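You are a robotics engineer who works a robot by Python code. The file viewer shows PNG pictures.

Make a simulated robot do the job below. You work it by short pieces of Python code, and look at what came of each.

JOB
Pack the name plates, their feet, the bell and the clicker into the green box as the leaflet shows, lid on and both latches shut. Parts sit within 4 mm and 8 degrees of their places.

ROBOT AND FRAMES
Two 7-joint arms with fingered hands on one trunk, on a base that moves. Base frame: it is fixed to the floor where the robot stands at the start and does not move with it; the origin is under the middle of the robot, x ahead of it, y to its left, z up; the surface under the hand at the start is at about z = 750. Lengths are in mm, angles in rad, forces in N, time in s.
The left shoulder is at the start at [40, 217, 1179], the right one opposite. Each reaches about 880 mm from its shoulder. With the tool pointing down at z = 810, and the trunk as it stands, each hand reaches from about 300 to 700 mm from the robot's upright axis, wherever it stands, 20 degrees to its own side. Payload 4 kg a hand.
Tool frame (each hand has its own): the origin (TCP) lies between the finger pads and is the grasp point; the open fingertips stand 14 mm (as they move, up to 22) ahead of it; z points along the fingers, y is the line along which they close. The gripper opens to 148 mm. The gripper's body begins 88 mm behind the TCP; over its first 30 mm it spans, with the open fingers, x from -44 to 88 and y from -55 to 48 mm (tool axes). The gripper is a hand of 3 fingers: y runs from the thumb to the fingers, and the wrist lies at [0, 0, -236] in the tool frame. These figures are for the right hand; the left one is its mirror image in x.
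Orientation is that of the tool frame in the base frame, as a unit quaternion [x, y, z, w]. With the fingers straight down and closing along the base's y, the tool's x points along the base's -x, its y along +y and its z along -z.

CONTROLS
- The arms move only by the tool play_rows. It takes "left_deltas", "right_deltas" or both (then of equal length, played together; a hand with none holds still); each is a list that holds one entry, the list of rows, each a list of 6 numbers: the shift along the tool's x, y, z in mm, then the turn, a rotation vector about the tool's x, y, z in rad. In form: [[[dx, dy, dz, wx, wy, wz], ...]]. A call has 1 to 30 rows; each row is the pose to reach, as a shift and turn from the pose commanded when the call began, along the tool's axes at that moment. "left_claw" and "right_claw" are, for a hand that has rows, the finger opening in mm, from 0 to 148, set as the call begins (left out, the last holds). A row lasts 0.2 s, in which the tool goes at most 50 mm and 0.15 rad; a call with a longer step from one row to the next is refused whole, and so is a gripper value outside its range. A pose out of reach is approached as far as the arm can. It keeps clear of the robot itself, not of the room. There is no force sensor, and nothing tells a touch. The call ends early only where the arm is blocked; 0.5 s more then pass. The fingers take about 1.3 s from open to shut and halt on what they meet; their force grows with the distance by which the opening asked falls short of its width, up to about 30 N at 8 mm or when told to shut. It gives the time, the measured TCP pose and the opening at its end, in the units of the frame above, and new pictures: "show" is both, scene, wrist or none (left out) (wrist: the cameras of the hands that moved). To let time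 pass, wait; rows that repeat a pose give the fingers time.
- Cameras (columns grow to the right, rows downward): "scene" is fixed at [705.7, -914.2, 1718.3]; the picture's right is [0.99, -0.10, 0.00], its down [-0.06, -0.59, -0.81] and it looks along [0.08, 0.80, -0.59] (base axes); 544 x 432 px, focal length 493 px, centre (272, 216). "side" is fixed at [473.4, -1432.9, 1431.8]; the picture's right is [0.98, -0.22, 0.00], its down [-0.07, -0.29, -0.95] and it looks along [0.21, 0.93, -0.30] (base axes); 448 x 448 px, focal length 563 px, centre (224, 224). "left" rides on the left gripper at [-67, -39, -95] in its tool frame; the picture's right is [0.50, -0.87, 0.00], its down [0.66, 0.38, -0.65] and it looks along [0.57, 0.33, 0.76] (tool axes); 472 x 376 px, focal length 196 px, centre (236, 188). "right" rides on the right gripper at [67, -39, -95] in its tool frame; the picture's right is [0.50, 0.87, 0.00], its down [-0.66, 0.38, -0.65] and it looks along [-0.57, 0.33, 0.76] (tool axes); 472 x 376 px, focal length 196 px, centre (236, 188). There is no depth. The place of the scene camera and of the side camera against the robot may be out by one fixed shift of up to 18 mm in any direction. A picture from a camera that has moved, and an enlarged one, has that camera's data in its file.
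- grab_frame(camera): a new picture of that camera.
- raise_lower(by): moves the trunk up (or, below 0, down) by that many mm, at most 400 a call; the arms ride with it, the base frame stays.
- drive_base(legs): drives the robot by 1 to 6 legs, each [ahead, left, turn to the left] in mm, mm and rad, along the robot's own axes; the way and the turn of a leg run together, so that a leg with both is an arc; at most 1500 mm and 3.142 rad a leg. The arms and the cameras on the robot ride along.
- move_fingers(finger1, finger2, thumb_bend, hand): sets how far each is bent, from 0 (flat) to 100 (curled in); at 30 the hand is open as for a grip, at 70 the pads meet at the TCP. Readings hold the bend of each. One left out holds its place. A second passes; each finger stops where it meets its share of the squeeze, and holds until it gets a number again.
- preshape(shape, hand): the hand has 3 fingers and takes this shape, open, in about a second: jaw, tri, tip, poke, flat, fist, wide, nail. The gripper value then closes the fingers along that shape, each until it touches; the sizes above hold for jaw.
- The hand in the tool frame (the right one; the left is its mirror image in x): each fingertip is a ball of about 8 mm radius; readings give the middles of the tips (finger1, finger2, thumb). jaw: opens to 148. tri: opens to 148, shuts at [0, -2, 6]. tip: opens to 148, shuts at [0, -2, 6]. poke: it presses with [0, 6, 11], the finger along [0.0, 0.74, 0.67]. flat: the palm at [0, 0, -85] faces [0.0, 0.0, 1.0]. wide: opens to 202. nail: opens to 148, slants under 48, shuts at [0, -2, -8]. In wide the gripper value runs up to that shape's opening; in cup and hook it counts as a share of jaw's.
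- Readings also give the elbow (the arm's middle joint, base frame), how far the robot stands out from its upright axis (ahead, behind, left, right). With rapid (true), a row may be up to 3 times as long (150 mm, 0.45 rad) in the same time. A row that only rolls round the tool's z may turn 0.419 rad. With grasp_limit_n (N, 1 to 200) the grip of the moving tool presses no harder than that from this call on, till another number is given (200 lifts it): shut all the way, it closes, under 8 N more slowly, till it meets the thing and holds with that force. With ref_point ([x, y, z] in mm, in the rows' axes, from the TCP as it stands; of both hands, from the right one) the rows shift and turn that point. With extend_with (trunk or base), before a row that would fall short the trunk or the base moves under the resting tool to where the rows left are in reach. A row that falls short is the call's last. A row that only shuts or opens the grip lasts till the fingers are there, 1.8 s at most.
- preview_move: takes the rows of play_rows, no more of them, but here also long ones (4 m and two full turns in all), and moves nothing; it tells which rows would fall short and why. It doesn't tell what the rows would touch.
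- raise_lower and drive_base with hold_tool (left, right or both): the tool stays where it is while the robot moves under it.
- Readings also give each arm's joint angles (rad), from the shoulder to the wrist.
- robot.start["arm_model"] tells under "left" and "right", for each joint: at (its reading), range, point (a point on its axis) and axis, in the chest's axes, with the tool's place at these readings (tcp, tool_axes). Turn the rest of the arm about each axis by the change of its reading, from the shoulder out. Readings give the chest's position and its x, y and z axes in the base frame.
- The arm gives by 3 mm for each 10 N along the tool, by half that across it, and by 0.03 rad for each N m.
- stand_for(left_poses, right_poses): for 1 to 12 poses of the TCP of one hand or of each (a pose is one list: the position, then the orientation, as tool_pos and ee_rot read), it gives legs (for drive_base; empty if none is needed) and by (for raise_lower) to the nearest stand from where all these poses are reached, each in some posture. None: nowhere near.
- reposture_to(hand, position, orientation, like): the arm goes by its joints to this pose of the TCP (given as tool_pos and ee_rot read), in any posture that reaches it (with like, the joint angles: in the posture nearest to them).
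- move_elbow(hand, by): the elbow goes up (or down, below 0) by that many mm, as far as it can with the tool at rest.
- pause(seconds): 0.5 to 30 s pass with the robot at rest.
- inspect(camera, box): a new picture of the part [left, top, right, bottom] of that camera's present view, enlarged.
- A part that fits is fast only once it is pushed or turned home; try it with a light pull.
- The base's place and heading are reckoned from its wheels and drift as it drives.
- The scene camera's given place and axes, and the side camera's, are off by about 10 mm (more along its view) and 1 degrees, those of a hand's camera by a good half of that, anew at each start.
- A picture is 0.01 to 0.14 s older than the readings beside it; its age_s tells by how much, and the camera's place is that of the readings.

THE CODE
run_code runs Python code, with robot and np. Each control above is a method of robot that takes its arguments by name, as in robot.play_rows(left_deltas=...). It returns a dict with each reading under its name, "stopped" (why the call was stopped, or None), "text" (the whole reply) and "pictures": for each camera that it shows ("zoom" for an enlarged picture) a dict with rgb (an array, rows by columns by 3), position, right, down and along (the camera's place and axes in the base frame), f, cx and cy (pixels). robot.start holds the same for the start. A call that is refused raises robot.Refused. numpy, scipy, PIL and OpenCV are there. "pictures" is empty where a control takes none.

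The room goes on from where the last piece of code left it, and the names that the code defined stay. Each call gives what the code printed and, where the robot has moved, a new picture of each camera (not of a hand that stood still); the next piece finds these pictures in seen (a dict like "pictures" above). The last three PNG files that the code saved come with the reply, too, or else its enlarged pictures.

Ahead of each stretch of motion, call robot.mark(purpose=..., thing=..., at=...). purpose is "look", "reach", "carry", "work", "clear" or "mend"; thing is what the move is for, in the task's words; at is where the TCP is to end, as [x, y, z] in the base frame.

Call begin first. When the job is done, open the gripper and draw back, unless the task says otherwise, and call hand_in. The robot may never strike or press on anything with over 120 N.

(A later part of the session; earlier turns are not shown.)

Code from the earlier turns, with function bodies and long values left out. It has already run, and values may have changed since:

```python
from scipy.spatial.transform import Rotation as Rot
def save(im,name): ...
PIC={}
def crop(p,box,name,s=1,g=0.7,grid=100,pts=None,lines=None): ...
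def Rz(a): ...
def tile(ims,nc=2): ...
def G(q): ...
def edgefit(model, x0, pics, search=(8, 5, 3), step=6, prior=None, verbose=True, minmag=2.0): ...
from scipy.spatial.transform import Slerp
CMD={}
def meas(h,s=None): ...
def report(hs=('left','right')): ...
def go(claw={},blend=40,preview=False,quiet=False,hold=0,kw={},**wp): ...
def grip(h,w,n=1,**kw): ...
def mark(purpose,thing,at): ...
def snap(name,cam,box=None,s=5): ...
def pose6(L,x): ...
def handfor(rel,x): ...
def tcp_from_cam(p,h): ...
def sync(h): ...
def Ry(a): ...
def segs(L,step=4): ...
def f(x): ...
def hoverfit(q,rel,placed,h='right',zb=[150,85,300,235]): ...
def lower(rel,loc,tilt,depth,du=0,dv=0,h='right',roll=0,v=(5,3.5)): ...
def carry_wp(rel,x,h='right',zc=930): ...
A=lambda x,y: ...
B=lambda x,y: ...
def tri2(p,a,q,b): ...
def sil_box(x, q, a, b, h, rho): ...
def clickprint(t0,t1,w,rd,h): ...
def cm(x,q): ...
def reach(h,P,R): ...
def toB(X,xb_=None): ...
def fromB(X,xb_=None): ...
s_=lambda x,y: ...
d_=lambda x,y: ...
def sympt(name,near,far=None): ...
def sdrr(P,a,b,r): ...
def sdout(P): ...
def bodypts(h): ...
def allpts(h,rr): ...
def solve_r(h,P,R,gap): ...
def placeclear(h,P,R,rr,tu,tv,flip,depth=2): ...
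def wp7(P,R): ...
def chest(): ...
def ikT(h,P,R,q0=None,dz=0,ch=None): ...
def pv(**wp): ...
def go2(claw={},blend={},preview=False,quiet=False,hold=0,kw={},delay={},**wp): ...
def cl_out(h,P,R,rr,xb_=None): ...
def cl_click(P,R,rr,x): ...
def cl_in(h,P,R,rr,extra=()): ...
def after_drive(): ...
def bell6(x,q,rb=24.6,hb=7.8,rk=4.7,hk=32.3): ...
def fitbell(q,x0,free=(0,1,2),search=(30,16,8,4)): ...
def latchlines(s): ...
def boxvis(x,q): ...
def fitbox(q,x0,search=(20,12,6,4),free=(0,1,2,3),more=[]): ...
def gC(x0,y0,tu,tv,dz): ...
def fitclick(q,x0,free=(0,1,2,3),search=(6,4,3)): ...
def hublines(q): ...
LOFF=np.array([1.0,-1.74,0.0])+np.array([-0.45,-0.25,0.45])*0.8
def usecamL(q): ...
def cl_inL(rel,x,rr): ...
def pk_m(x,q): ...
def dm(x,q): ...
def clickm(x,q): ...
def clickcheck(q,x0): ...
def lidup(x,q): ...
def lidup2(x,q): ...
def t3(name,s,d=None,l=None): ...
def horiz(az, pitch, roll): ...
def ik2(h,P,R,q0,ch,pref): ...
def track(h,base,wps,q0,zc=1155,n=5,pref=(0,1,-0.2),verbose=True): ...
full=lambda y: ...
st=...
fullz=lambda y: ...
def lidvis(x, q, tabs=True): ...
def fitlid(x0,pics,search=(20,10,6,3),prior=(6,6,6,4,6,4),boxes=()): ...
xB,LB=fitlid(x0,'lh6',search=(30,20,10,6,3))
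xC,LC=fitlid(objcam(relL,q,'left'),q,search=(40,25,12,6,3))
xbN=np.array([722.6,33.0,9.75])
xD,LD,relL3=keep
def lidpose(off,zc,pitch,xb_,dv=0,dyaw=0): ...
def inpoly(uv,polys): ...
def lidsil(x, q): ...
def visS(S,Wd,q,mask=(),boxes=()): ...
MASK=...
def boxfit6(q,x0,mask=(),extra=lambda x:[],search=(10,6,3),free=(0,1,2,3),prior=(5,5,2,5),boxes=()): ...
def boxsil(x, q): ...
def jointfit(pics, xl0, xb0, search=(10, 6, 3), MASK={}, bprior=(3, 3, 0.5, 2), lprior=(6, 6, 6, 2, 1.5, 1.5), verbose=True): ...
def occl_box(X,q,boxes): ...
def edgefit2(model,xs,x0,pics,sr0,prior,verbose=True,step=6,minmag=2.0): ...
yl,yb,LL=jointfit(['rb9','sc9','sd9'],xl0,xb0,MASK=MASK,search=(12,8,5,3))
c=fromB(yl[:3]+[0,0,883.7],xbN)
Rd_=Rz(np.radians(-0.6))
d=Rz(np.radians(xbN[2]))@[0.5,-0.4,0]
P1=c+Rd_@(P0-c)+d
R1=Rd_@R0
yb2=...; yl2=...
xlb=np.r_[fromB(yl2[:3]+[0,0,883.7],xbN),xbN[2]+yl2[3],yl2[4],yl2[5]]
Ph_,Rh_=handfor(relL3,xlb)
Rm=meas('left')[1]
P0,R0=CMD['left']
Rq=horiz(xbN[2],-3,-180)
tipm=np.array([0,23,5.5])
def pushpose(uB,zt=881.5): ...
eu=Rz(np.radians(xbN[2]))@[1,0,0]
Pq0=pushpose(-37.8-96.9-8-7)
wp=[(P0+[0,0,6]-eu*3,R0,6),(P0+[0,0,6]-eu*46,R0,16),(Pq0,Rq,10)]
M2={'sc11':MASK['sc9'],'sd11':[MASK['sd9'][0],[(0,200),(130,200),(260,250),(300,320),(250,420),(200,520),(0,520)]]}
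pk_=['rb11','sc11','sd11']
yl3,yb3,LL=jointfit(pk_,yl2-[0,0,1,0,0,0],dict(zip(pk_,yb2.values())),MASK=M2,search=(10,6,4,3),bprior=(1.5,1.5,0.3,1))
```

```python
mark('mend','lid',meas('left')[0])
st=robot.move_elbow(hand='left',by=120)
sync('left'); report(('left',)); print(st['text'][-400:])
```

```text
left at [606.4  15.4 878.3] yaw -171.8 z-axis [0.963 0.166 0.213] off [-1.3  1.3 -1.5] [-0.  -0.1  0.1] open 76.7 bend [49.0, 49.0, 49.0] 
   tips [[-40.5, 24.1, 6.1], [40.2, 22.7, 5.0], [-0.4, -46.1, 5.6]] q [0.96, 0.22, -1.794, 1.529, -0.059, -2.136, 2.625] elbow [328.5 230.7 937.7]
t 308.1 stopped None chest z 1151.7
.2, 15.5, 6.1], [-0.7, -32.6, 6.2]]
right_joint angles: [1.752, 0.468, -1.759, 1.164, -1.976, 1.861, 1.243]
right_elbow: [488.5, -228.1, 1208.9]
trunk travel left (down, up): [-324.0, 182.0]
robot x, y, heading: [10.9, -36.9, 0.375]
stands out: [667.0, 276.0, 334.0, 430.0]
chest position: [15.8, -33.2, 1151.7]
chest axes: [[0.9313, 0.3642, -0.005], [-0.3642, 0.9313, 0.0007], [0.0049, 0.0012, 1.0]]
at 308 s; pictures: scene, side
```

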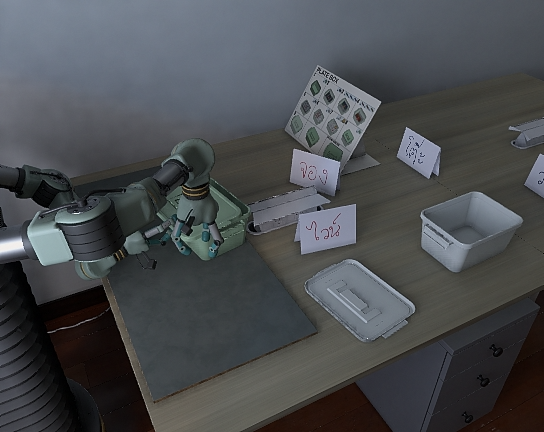

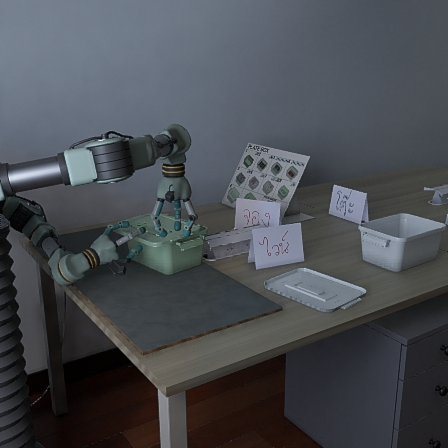

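```python
def lidleft(q,yl_,search=(20,10,5,3)):
    x=np.r_[fromB(yl_[:3]+[0,0,883.7],xbN),xbN[2]+yl_[3],yl_[4],yl_[5]]; x00=x.copy()
    bb=[(np.r_[xbN[:2],883.7,xbN[2],0,0],np.array([0,0,-60.]),[95,125,60])]
    for i,sr in enumerate(search):
        S=segs(lidsil(x,q),4); S=S[S.mean(1)[:,0]<-60]; Wd=np.array(pose6(list(S),x)); V=list(S[visS(S,Wd,q,(),bb)])
        y=edgefit(lambda y,k:pose6(V,np.r_[y,x[3:]]),x[:3],[q],search=(sr,),prior=(4,3,4),verbose=i==len(search)-1); x=np.r_[y,x[3:]]
    return x,x-x00,pose6(V,x)
q='lh12'; snap(q,'left',[20,0,330,300],4)
x12,d12,L12=lidleft(q,yl3); print(d12)
crop(G(q),[0,0,1240,1200],'a.png',0.7,0.6,lines=L12)
Pc,Rc=tcp_from_cam(PIC[q],'left'); print(Pc+Rc@LOFF-d12[:3],CMD['left'][0],toB(Pc+Rc@LOFF-d12[:3],xbN))
```

```text
fit [686.58  28.75 888.21] [('lh12', 330, 625, 1.33)]
[ 0.9  1.9 -2.8  0.   0.   0. ]
[607.9  12.6 881.2] [607.7  14.2 879.8] [-116.5   -0.7  881.2]
at 308 s; pictures: a.png
```

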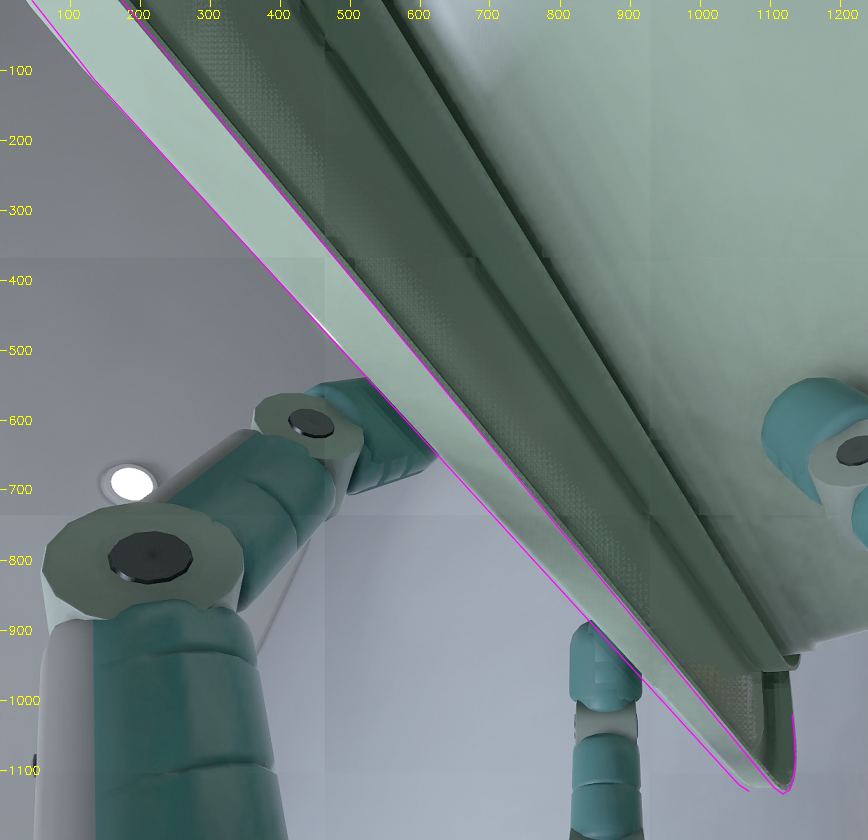

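```python
CMD['left']=(Pc+Rc@LOFF-d12[:3],Rc); P0,R0=CMD['left']
Pback=fromB([-155,0,883.],xbN)
wp=[(Pback,R0,16),(Pq0,Rq,10),(pushpose(-138),Rq,7),(pushpose(-105.0),Rq,7)]
mark('work','lid',pushpose(-105))
go(left=wp,blend=[10,4,0])
snap('rb12','right',[180,160,400,340],6); snap('sc12','scene',[130,170,260,270],6); snap('sd12','side',[90,190,220,285],6)
save(crop(G('rb12'),[0,200,1320,950],None,1.0,0.6),'a.png'); save(crop(G('sd12'),[0,60,780,500],None,1.6,0.6),'c.png'); save(crop(G('sc12'),[100,0,780,500],None,1.6,0.6),'b.png')
```

```text
15 rows
left at [614.7  15.3 856.5] yaw -172.5 z-axis [0.985 0.167 0.051] off [-0.2  0.8 -1.7] [-0.1  0.  -0.1] open 76.7 bend [49.0, 49.0, 49.0] 
   tips [[-40.5, 24.1, 6.1], [40.2, 22.7, 5.0], [-0.4, -46.1, 5.6]] q [0.969, 0.236, -1.763, 1.573, 0.049, -2.056, 2.553] elbow [333.1 236.4 943.4]
t 311.5 stopped None chest z 1152.2
at 312 s; pictures: scene, left, side, a.png, c.png, b.png
```

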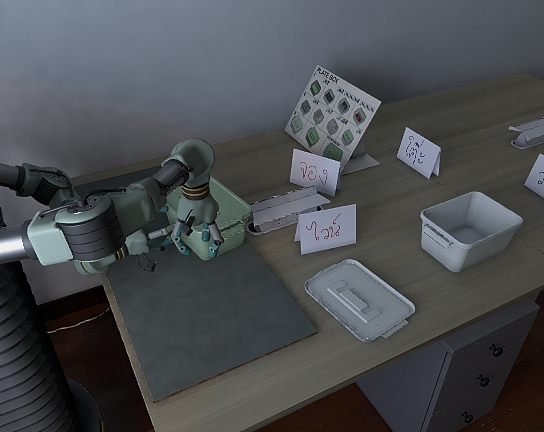

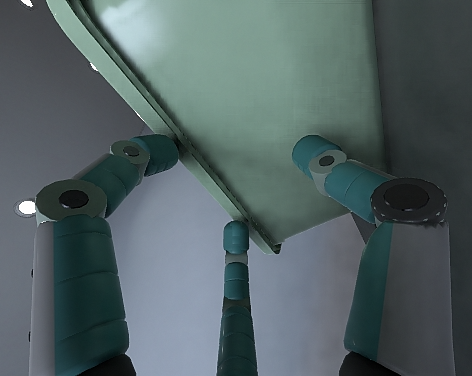

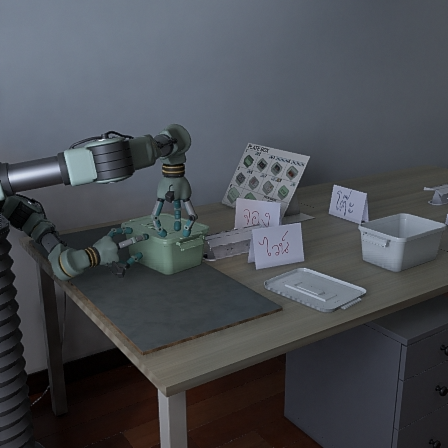

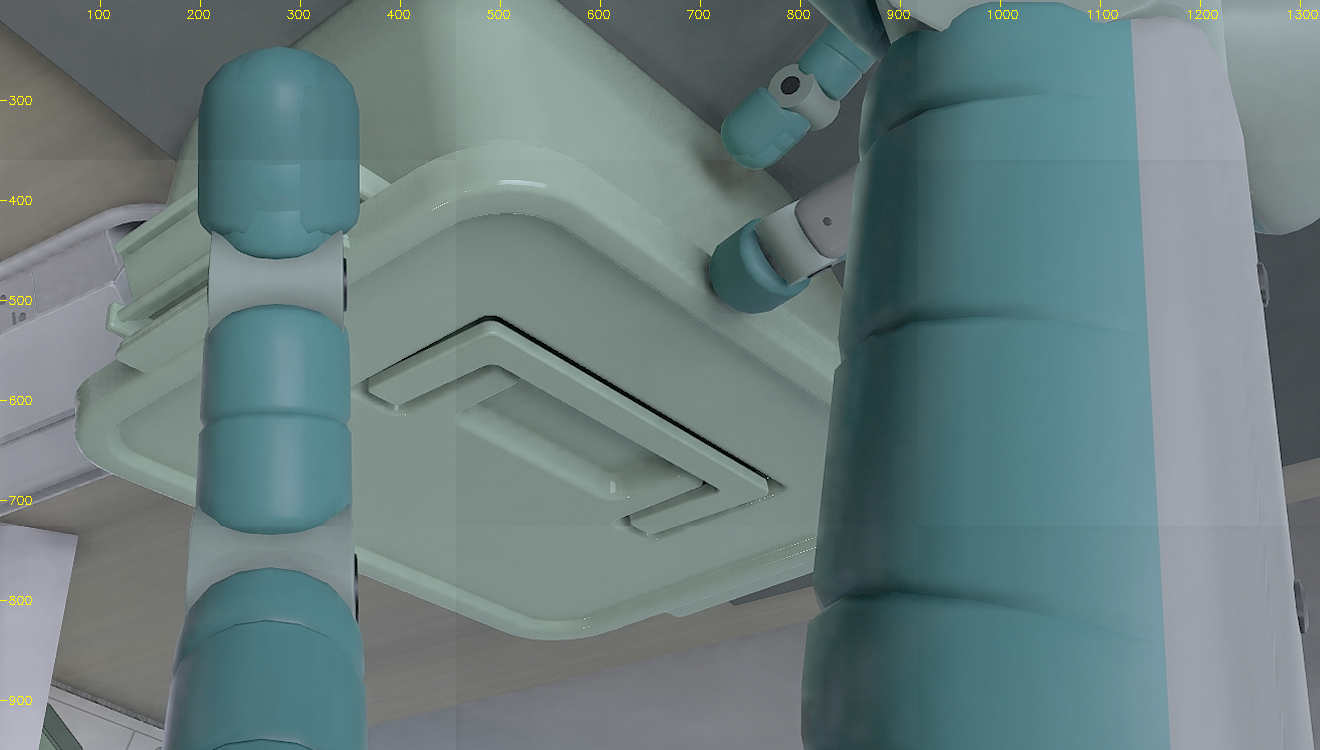

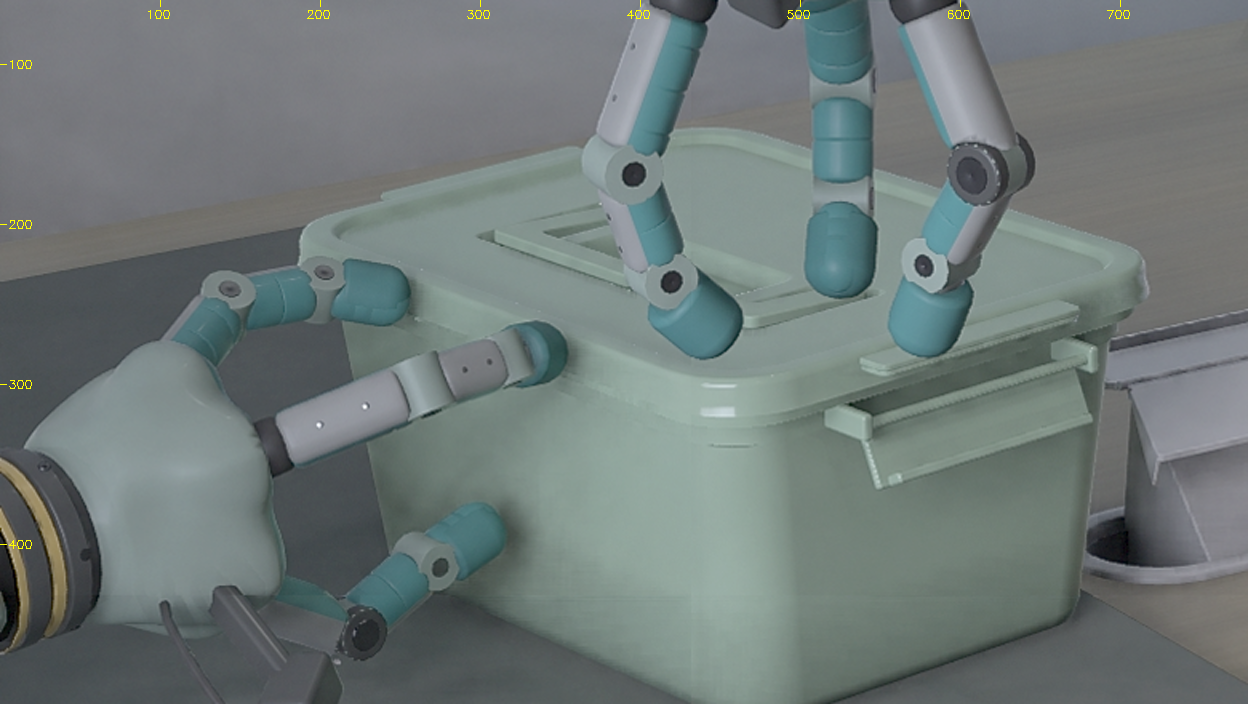

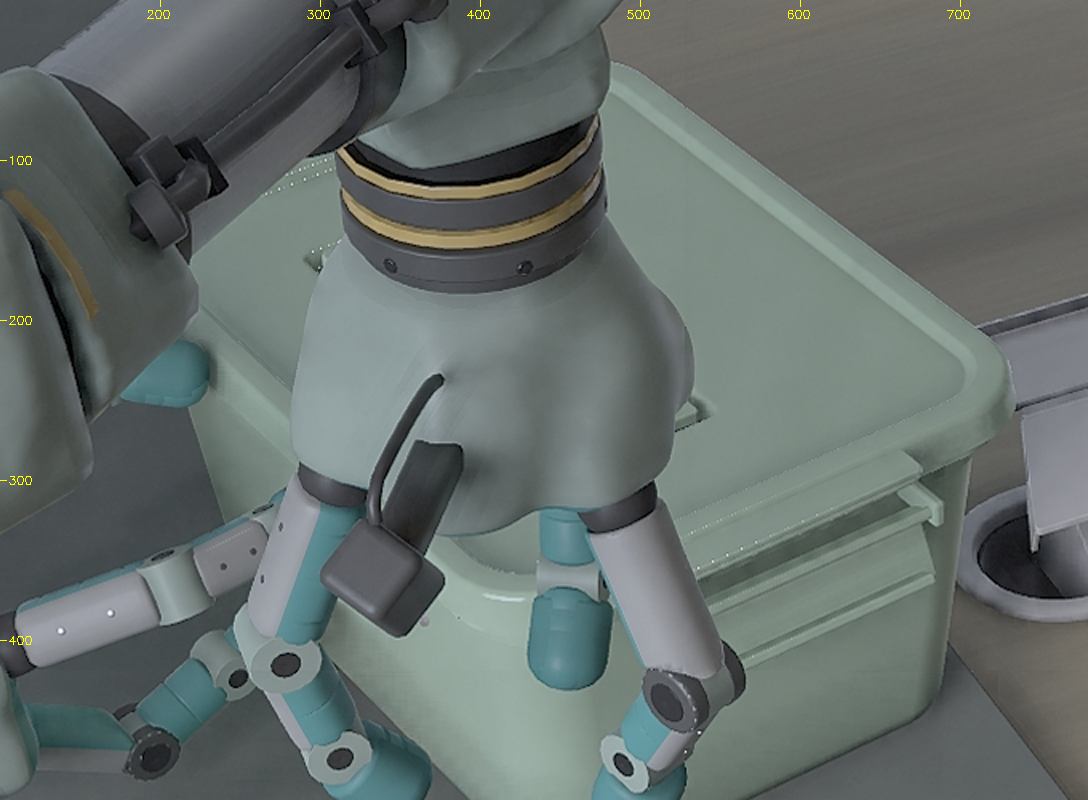

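```python
M2={'sc12':MASK['sc9'],'sd12':[MASK['sd9'][0],[(0,200),(130,210),(260,220),(360,260),(360,310),(330,420),(200,520),(0,520)]]}
pk_=['rb12','sc12','sd12']
yl4,yb4,LL=jointfit(pk_,np.r_[0,0,4,0,0,180],dict(zip(pk_,yb3.values())),MASK=M2,search=(10,6,4,3),bprior=(0.1,0.1,0.02,0.1))
print(yl4)
save(crop(G('rb12'),[0,200,1000,950],None,1.2,0.6,lines=LL['rb12']),'a.png'); save(crop(G('sd12'),[150,60,780,400],None,2,0.6,lines=LL['sd12']),'c.png')
q='lh13'; snap(q,'left',[20,0,330,300],5); crop(G(q),[0,0,1550,1500],'b.png',0.8,0.6)
```

```text
fit [ -0.2    0.34   2.58   0.65  -0.46 179.75 722.3   32.73   9.6  882.77 722.16  37.31   9.89 882.93 725.79  42.22  10.01 881.  ] [('rb12', 97, 135, 0.37), ('sc12', 68, 68, 0.08), ('sd12', 68, 79, 1.02)]
[ -0.2   0.3   2.6   0.6  -0.5 179.7]
at 312 s; pictures: a.png, c.png, b.png
```

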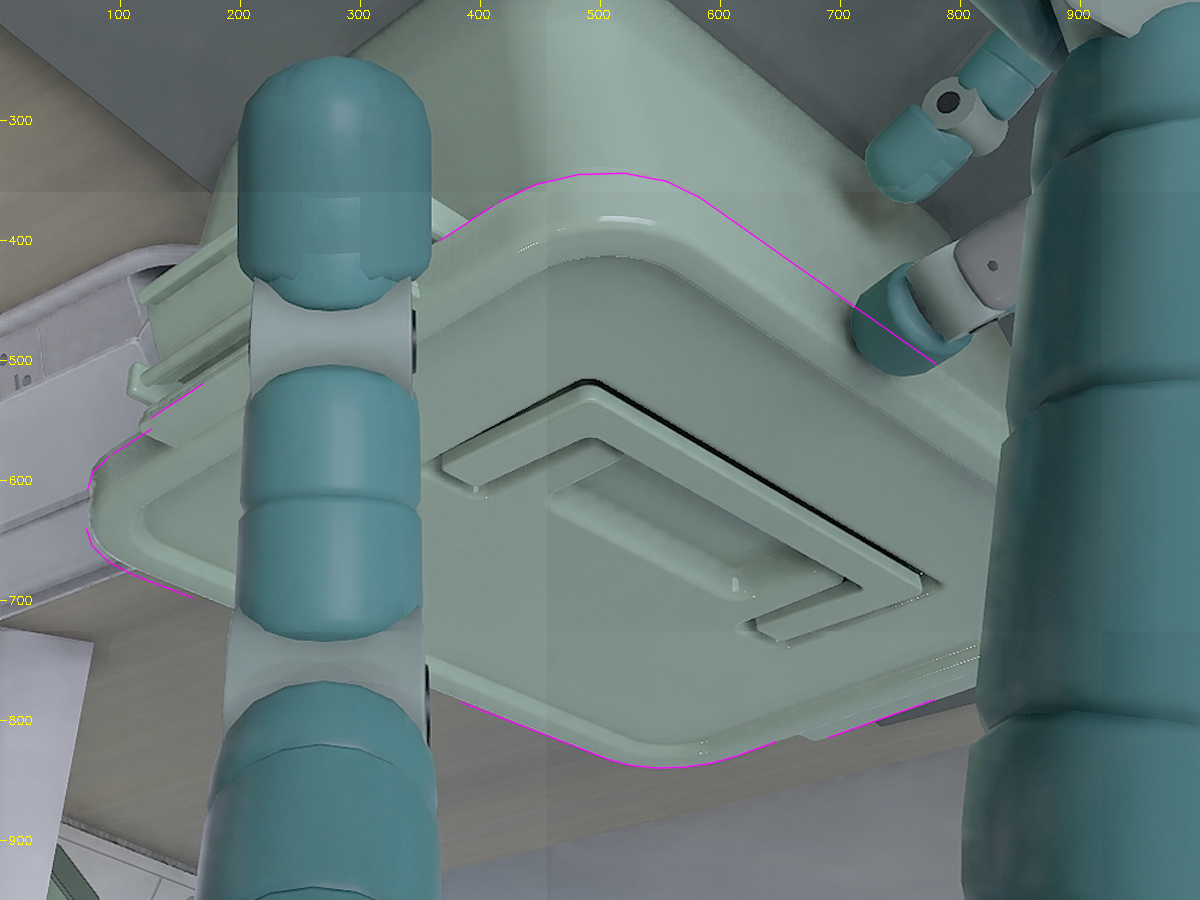

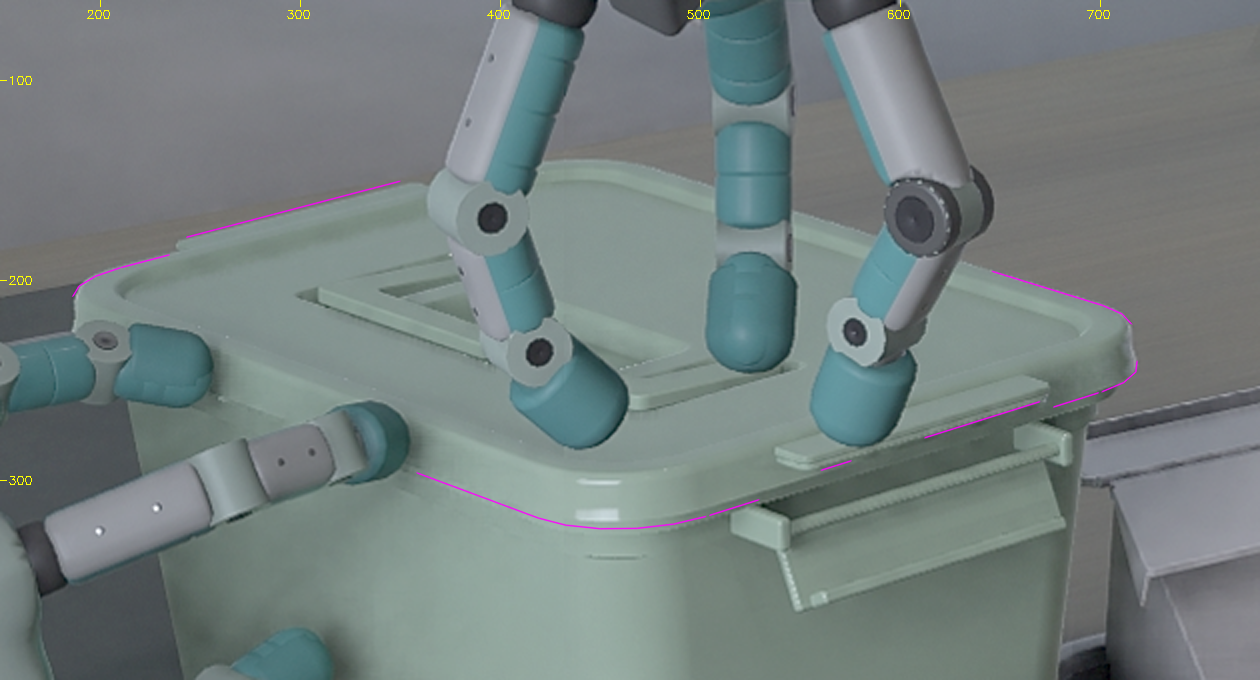

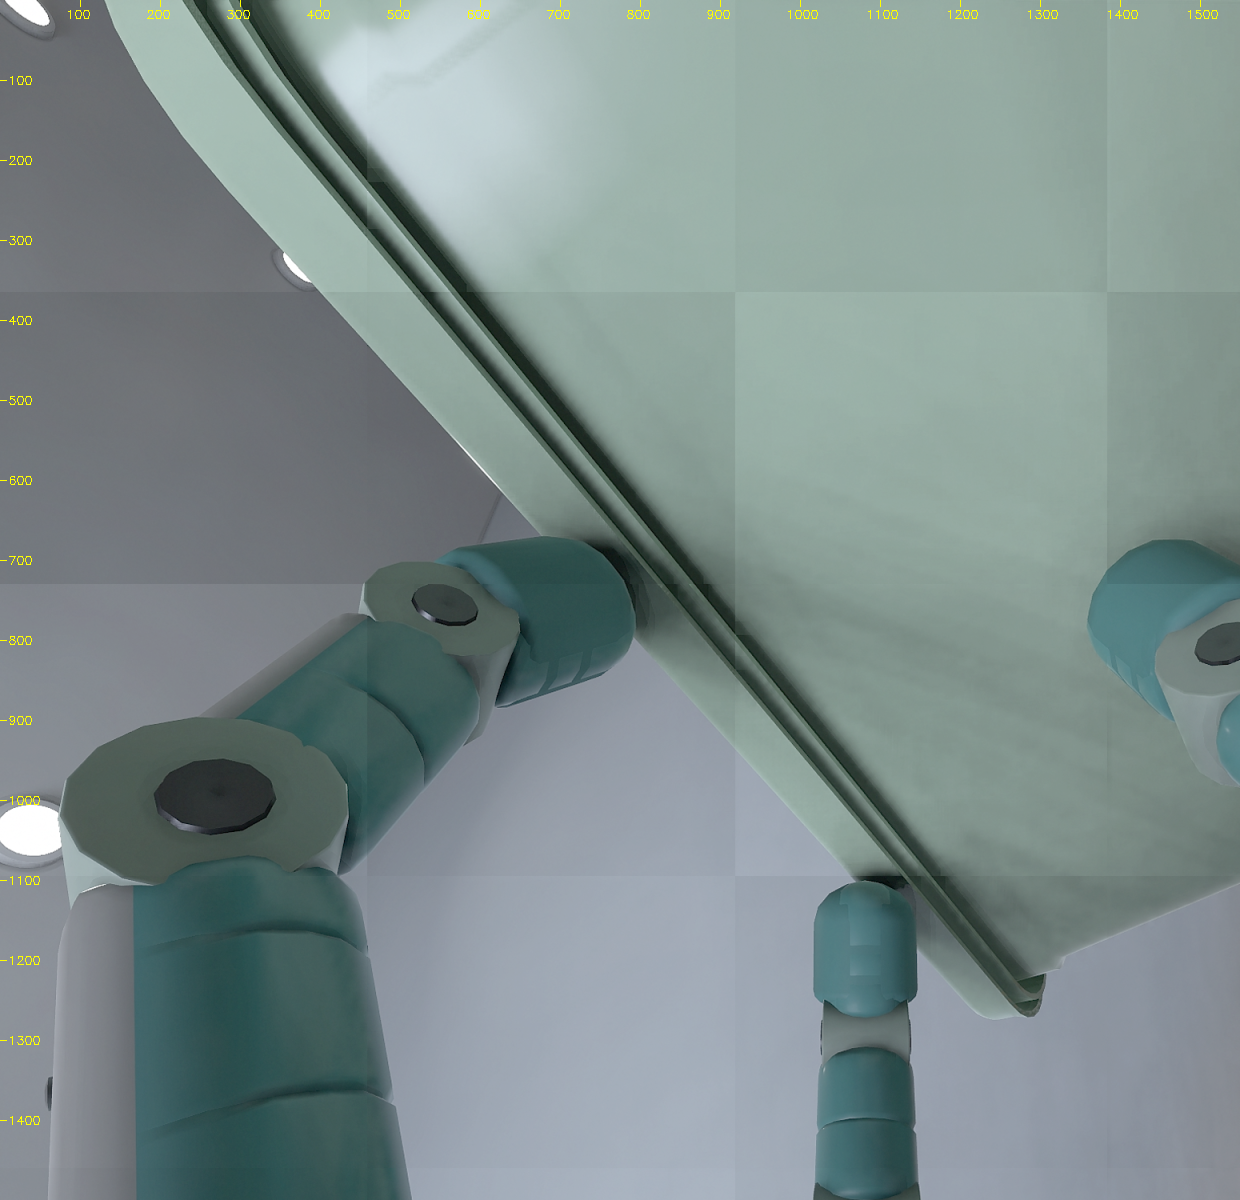

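```python
ims=[crop(G('lh6'),[1110,400,1240,540],None,5,0.6,grid=20),crop(G('lh7'),[1010,530,1160,690],None,4.4,0.6,grid=20),crop(G('lb4'),[150,60,290,260],None,3.5,0.6,grid=20),crop(G('sd12'),[500,230,710,380],None,3.4,0.6,grid=20)]
save(tile(ims),'a.png')
save(tile([crop(G('bh2'),[0,0,1400,500],None,0.9,0.6),crop(G('bh1'),[0,0,1400,450],None,0.9,0.6)],1),'b.png')
snap('wb','scene',[412,215,462,265],6); snap('wb2','side',[350,215,400,265],6)
save(tile([crop(G('wb'),[0,0,300,300],None,2.6,0.7),crop(G('wb2'),[0,0,300,300],None,2.6,0.7)]),'c.png')
```

```text
at 312 s; pictures: a.png, b.png, c.png
```

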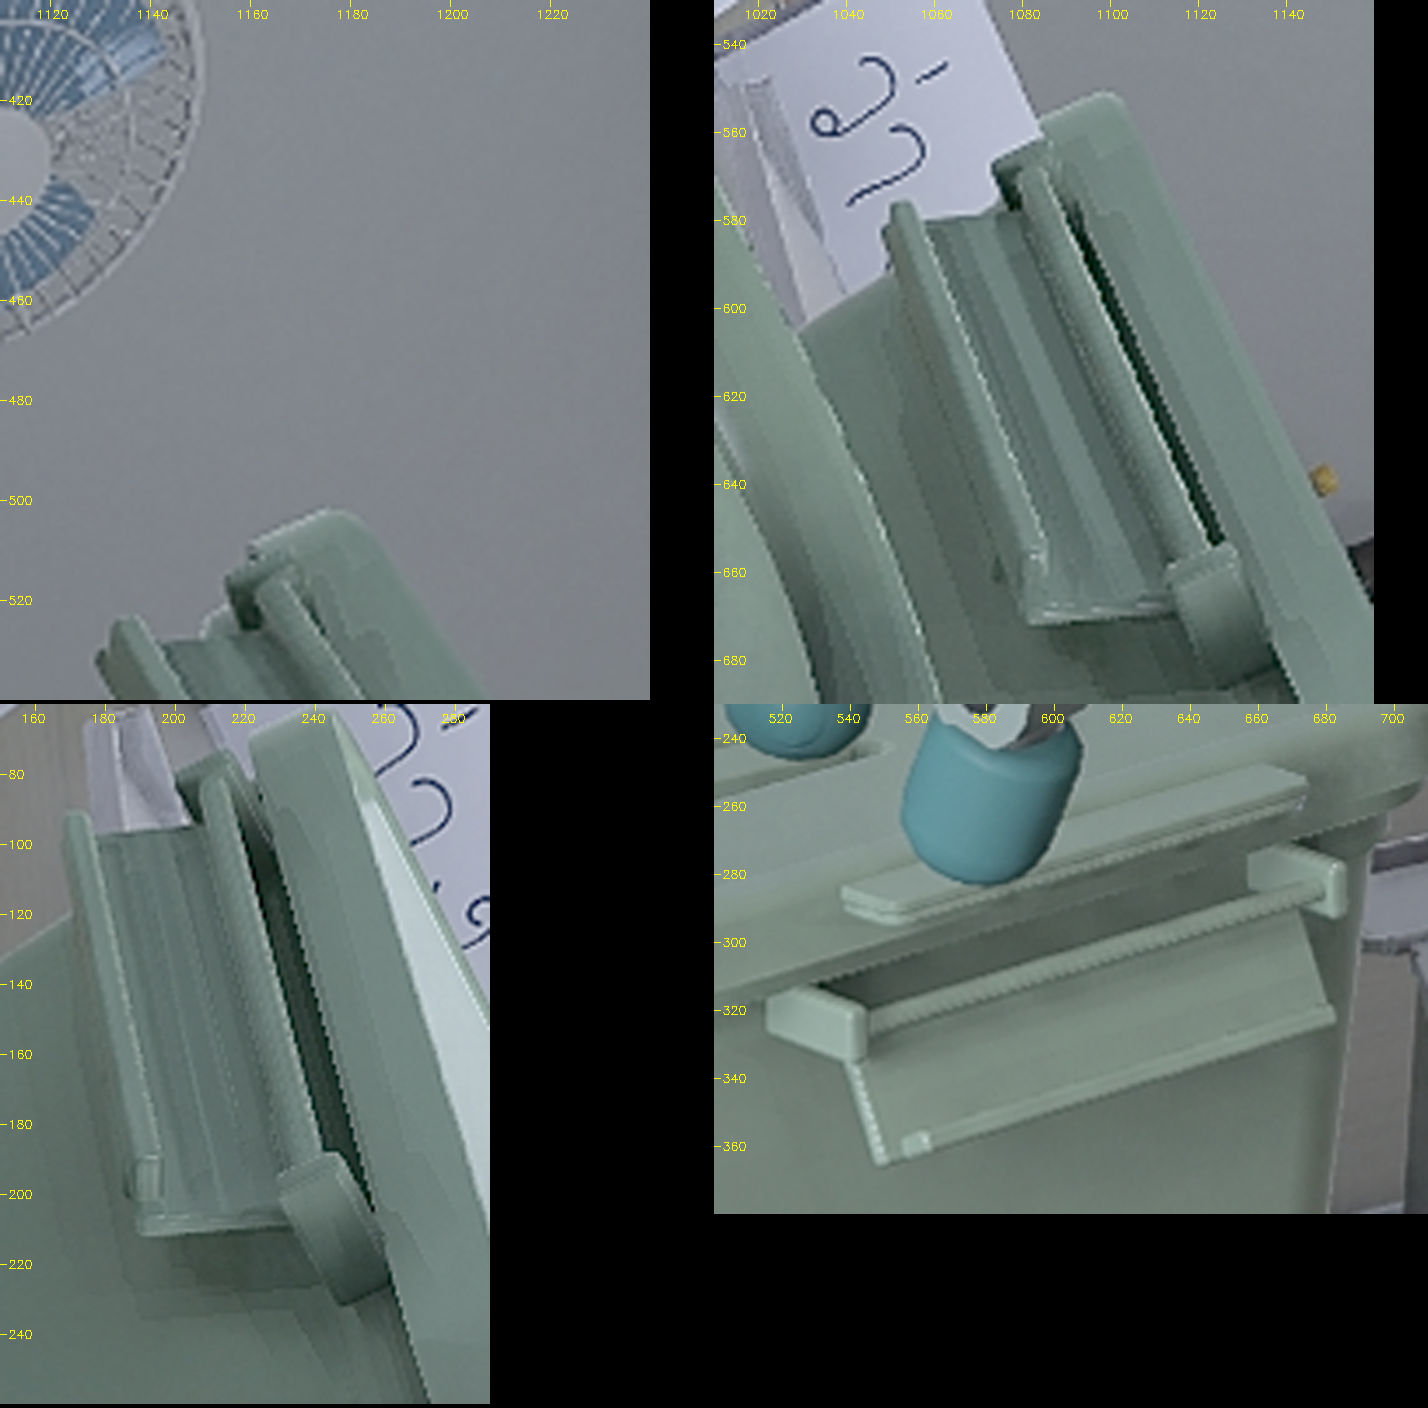

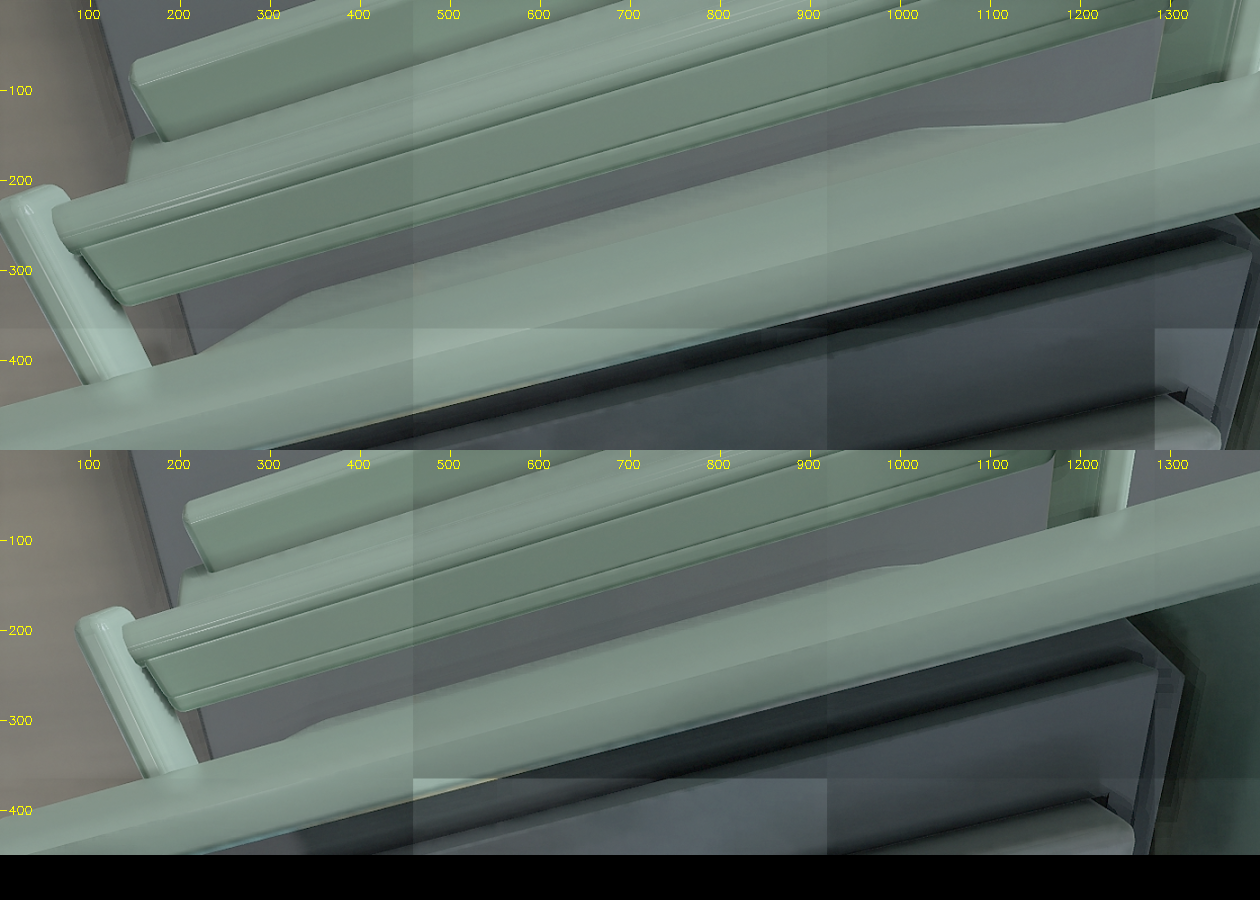

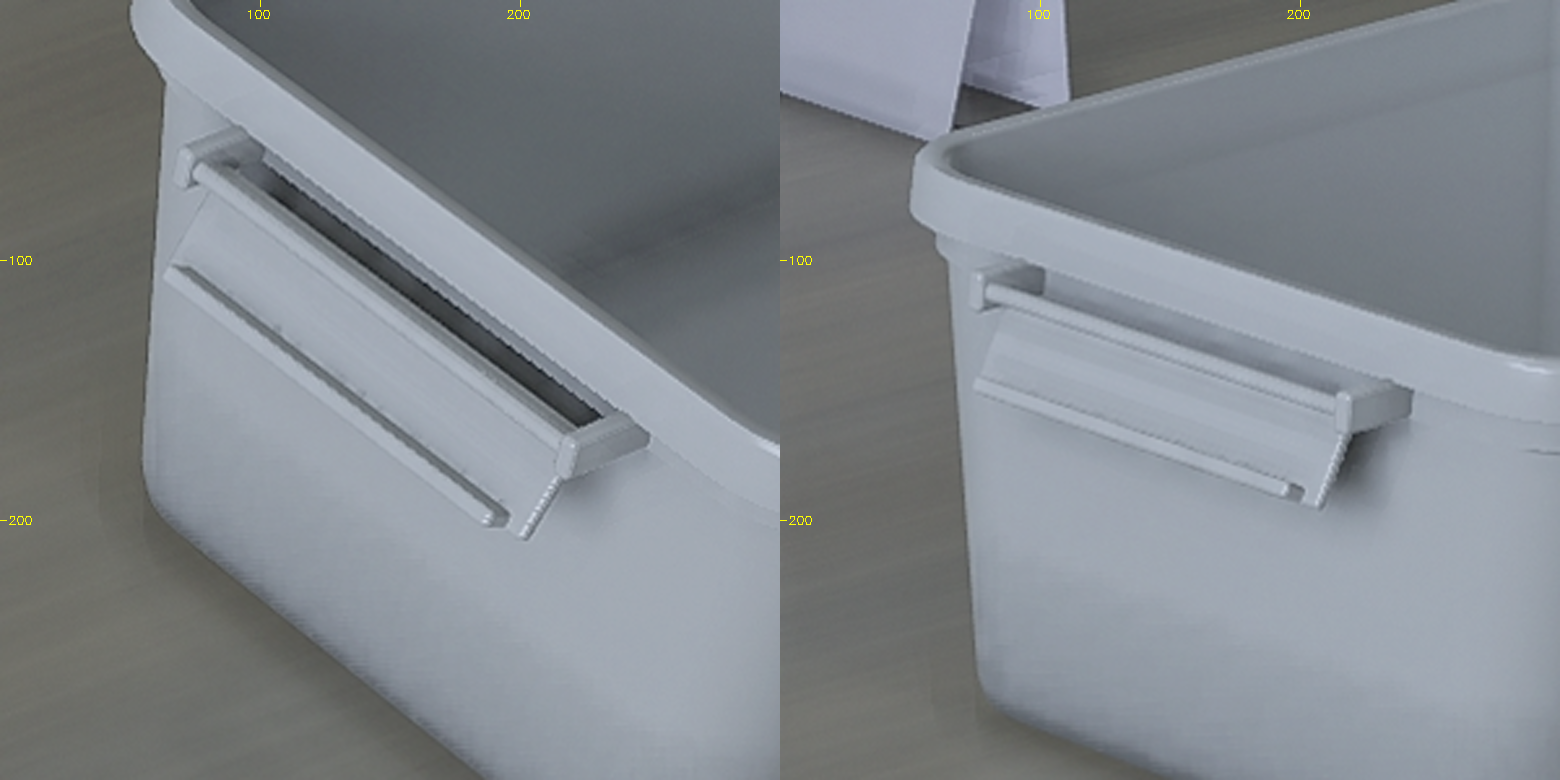

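```python
bL7,_=boxfit6('lh7',[723,33,9.75,883.7],search=(10,6,3),boxes=[(xC,np.array([0,0,5.5]),[99,130,7.5])],prior=(3,3,0.5,3))
bL6,_=boxfit6('lh6',[723,33,9.75,883.7],search=(10,6,3),boxes=[(xB,np.array([0,0,5.5]),[99,130,7.5])],prior=(3,3,0.5,3))
bL4,_=boxfit6('lb4',[723,33,9.75,883.7],search=(10,6,3),prior=(3,3,0.5,3))
bH2,_=boxfit6('bh2',[720.5,31.5,9.9,884],search=(20,10,6,3),prior=(3,3,0.5,3))
bH1,_=boxfit6('bh1',[720.5,33,9.9,884],search=(20,10,6,3),prior=(3,3,0.5,3))
bS1,_=boxfit6('sc1',[722.2,37.1,9.9,883],search=(6,3),prior=(1,1,0.3,1))
BP={'lh7':bL7,'lh6':bL6,'lb4':bL4,'bh2':bH2,'bh1':bH1,'sc1':bS1,'sd12':yb3['sd11'],'sc12':yb3['sc11']}
def lprof(par,th):
    hv,hz,a0,t,Lf,b0,tl,ll=par
    pts={'rod':(0,0),'heel':(a0+t,-1.3),'heel_in':(a0,1.3),'end_out':(a0+t,Lf),'end_in':(a0,Lf),'lip_base':(a0,b0),'lip_tip0':(a0-ll,b0),'lip_tip1':(a0-ll,b0+tl),'lip_base1':(a0,b0+tl)}
    c,s=np.cos(np.radians(th)),np.sin(np.radians(th))
    return {k:np.array([hv+a*c+b*s,hz-a*s+b*c]) for k,(a,b) in pts.items()}
def llines(par,th,sg,b):
    p=lprof(par,th); L=[]
    f=lambda u,k:[u,sg*p[k][0],p[k][1]-883.7+b[3]]
    for u in(-44,44): L.append(np.array([f(u,k) for k in('rod','heel','end_out','end_in','heel_in','rod')]))
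    for u in(-40,40): L.append(np.array([f(u,k) for k in('lip_base','lip_tip0','lip_tip1','lip_base1')]))
    for k,w in(('rod',46),('end_in',44),('lip_tip0',40),('heel',44)): L.append(np.array([f(-w,k),f(w,k)]))
    return [fromB(l,b) for l in L]
par=[134,867.5,5,2,22.5,19,2.2,7]
def showl(par,th):
    ims=[]
    for q,sg,bx in(('lh7',1,[1010,540,1160,700]),('lb4',1,[140,60,310,250]),('sd12',-1,[500,230,710,400]),('sc1',-1,[350,320,590,490]),('lh6',1,[1110,490,1240,640]),('bh2',-1,[0,0,500,450])):
        s=min(620/(bx[2]-bx[0]),560/(bx[3]-bx[1])); ims.append(crop(G(q),bx,None,s,0.6,grid=20 if s>2 else 50,lines=llines(par,th,sg,BP[q])))
    save(tile(ims,3),'a.png')
showl(par,152)
```

```text
fit [684.31  48.88   9.25 883.89] [('lh7', 88, 119, 0.43)]
fit [694.72  46.2   10.04 880.58] [('lh6', 68, 189, 0.53)]
fit [712.71  40.9   10.47 885.19] [('lb4', 193, 197, 0.27)]
fit [724.47  33.74   9.79 880.59] [('bh2', 491, 1039, 0.06)]
fit [723.63  34.99   9.66 880.77] [('bh1', 527, 895, 0.09)]
fit [721.94  36.76   9.89 883.35] [('sc1', 178, 242, 0.27)]
at 312 s; pictures: a.png
```

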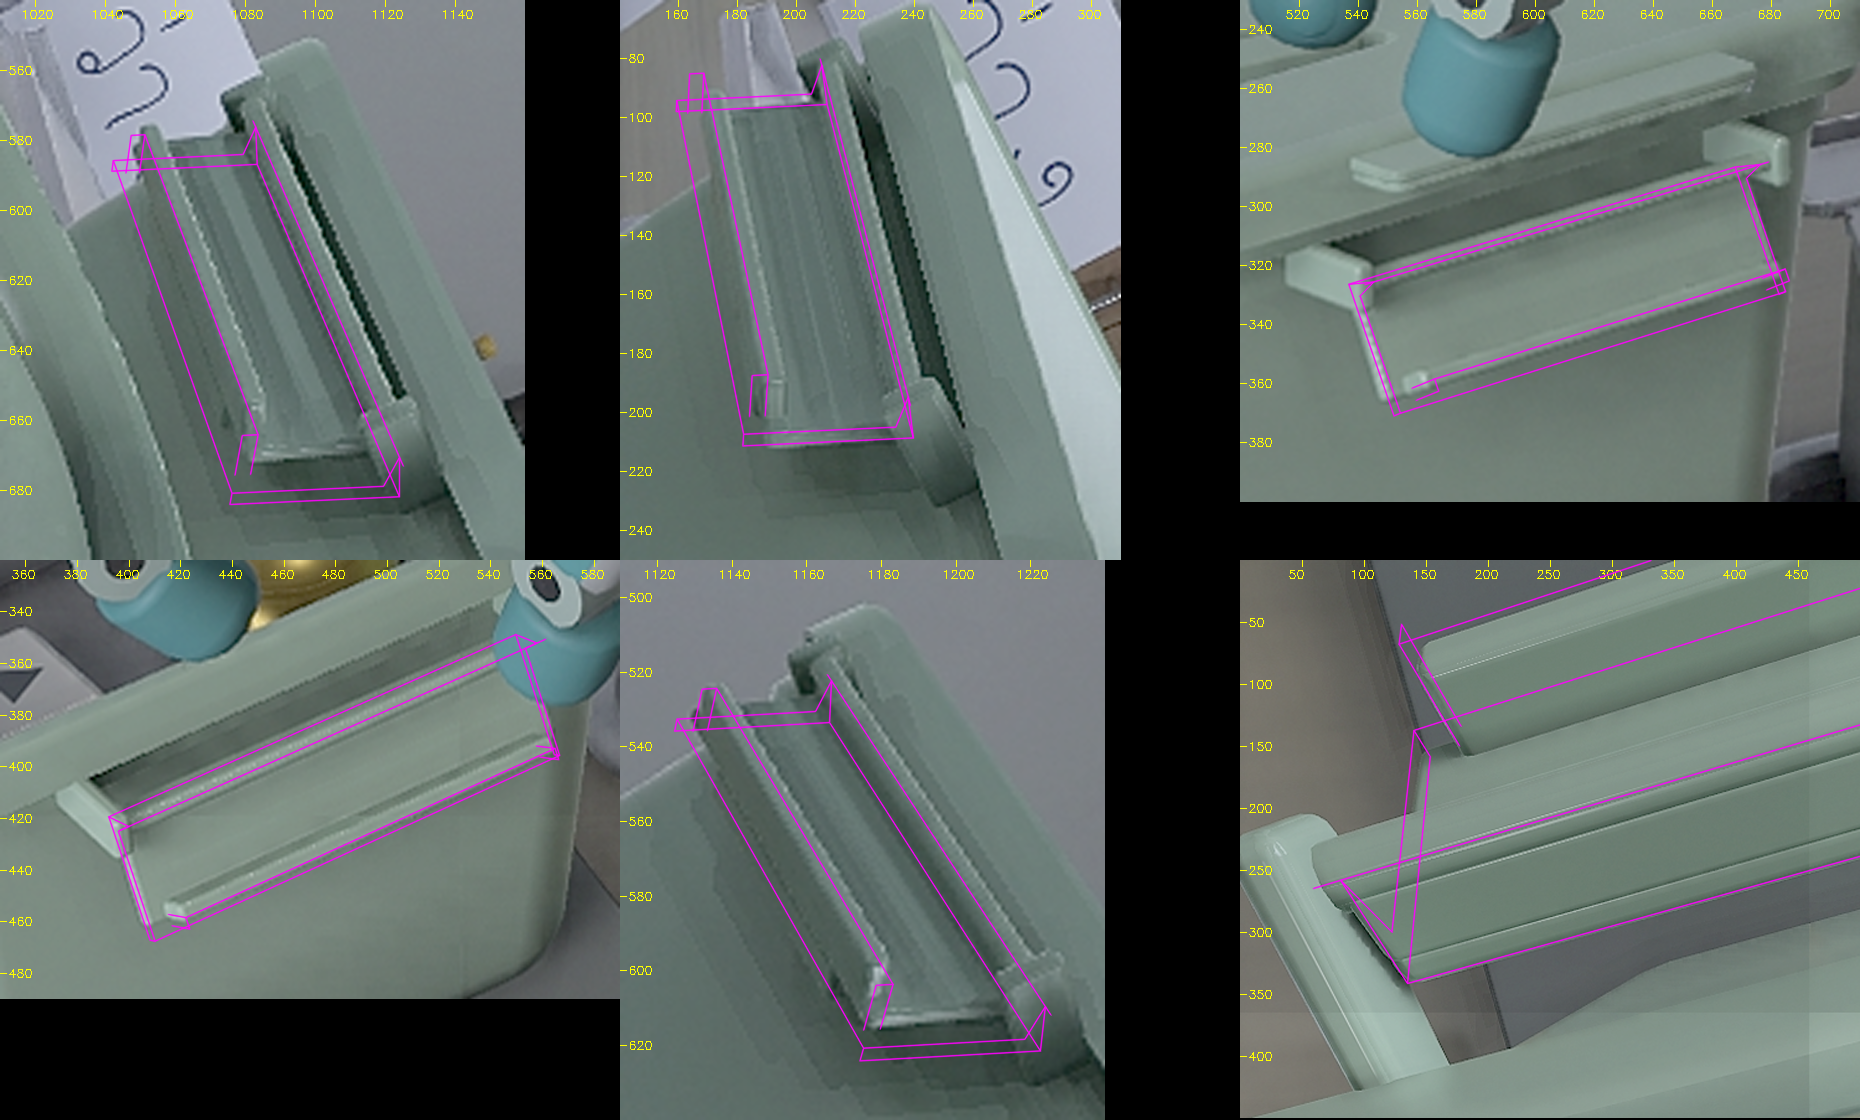

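```python
par=[134,868,5,2,21,18.5,2.3,7]
def Rl_(h,phi,pitch,roll=0,xb_=xbN):
    sg=1 if h=='left' else -1
    return horiz(xb_[2]-sg*phi,pitch,-180+sg*roll)
def ballB(th,bc=16,gap=8.5):
    hv,hz,a0,t=par[:4]; a=a0+t+gap; c,s=np.cos(np.radians(th)),np.sin(np.radians(th)); return np.array([hv+a*c+bc*s,hz-a*s+bc*c])
ch=chest()
for h in('left','right'):
    sg=1 if h=='left' else -1
    for phi in(35,50,65):
        for pitch in(15,30):
            R=Rl_(h,phi,pitch); q=np.array(st[h+'_joint angles']); P0,R0=meas(h)
            P1=fromB([0,sg*130,840],xbN)-R@[0,-56,5]
            sl=Slerp([0,1],Rot.from_matrix([R0,R])); worst=0
            for t in np.linspace(0,1,11)[1:]:
                q,e,J=ik2(h,P0*(1-t)+P1*t,sl(t).as_matrix(),q,ch,(0,1,-0.2)); worst=max(worst,e)
            print(h,phi,pitch,'err %.1f/%.1f'%(worst,e),q.round(2),'elbow',J[3].round(),'wrist',J[5].round())
```

```text
left 35 15 err 0.0/0.0 [ 1.   0.8 -1.3  1.5  0.1 -0.3  1.4] elbow [ 281.  414. 1013.] wrist [503. 254. 956.]
left 35 30 err 0.0/0.0 [ 1.1  0.7 -1.3  1.5  0.9 -0.6  0.7] elbow [ 309.  397. 1039.] wrist [ 537.  238. 1009.]
left 50 15 err 0.0/0.0 [ 1.1  0.8 -1.4  1.3 -0.6  0.2  1.8] elbow [ 288.  414. 1025.] wrist [534. 302. 956.]
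left 50 30 err 0.0/0.0 [ 1.2  0.7 -1.3  1.3  1.7 -0.5 -0.2] elbow [ 312.  396. 1044.] wrist [ 563.  278. 1009.]
left 65 15 err 0.0/0.0 [ 1.1  0.7 -1.3  1.  -0.6  0.8  1.3] elbow [ 311.  389. 1028.] wrist [576. 340. 956.]
left 65 30 err 0.0/0.0 [ 1.2  0.7 -1.3  1.   2.4 -0.8 -0.9] elbow [ 330.  376. 1052.] wrist [ 598.  309. 1009.]
right 35 15 err 0.0/0.0 [ 1.1  0.4 -1.4  1.1 -0.9  0.2  2. ] elbow [ 351. -382. 1013.] wrist [ 590. -249.  956.]
right 35 30 err 0.0/0.0 [ 1.2  0.3 -1.4  1.  -1.6  0.5  2.6] elbow [ 373. -354. 1045.] wrist [ 616. -222. 1009.]
right 50 15 err 0.0/0.0 [ 1.2  0.3 -1.4  0.6 -0.6  0.8  1.3] elbow [ 371. -340. 1029.] wrist [ 635. -283.  956.]
right 50 30 err 0.0/0.0 [ 1.3  0.2 -1.4  0.6 -1.1  0.9  1.7] elbow [ 386. -313. 1059.] wrist [ 654. -251. 1009.]
right 65 15 err 28.4/28.4 [ 1.3  0.1 -1.5  0.2 -0.7  1.4  1. ] elbow [ 387. -280. 1047.] wrist [ 653. -299.  966.]
right 65 30 err 24.3/24.3 [ 1.4  0.1 -1.5  0.2 -0.9  1.3  1.2] elbow [ 394. -260. 1074.] wrist [ 667. -265. 1014.]
at 312 s; pictures: none, as the robot has not moved
```

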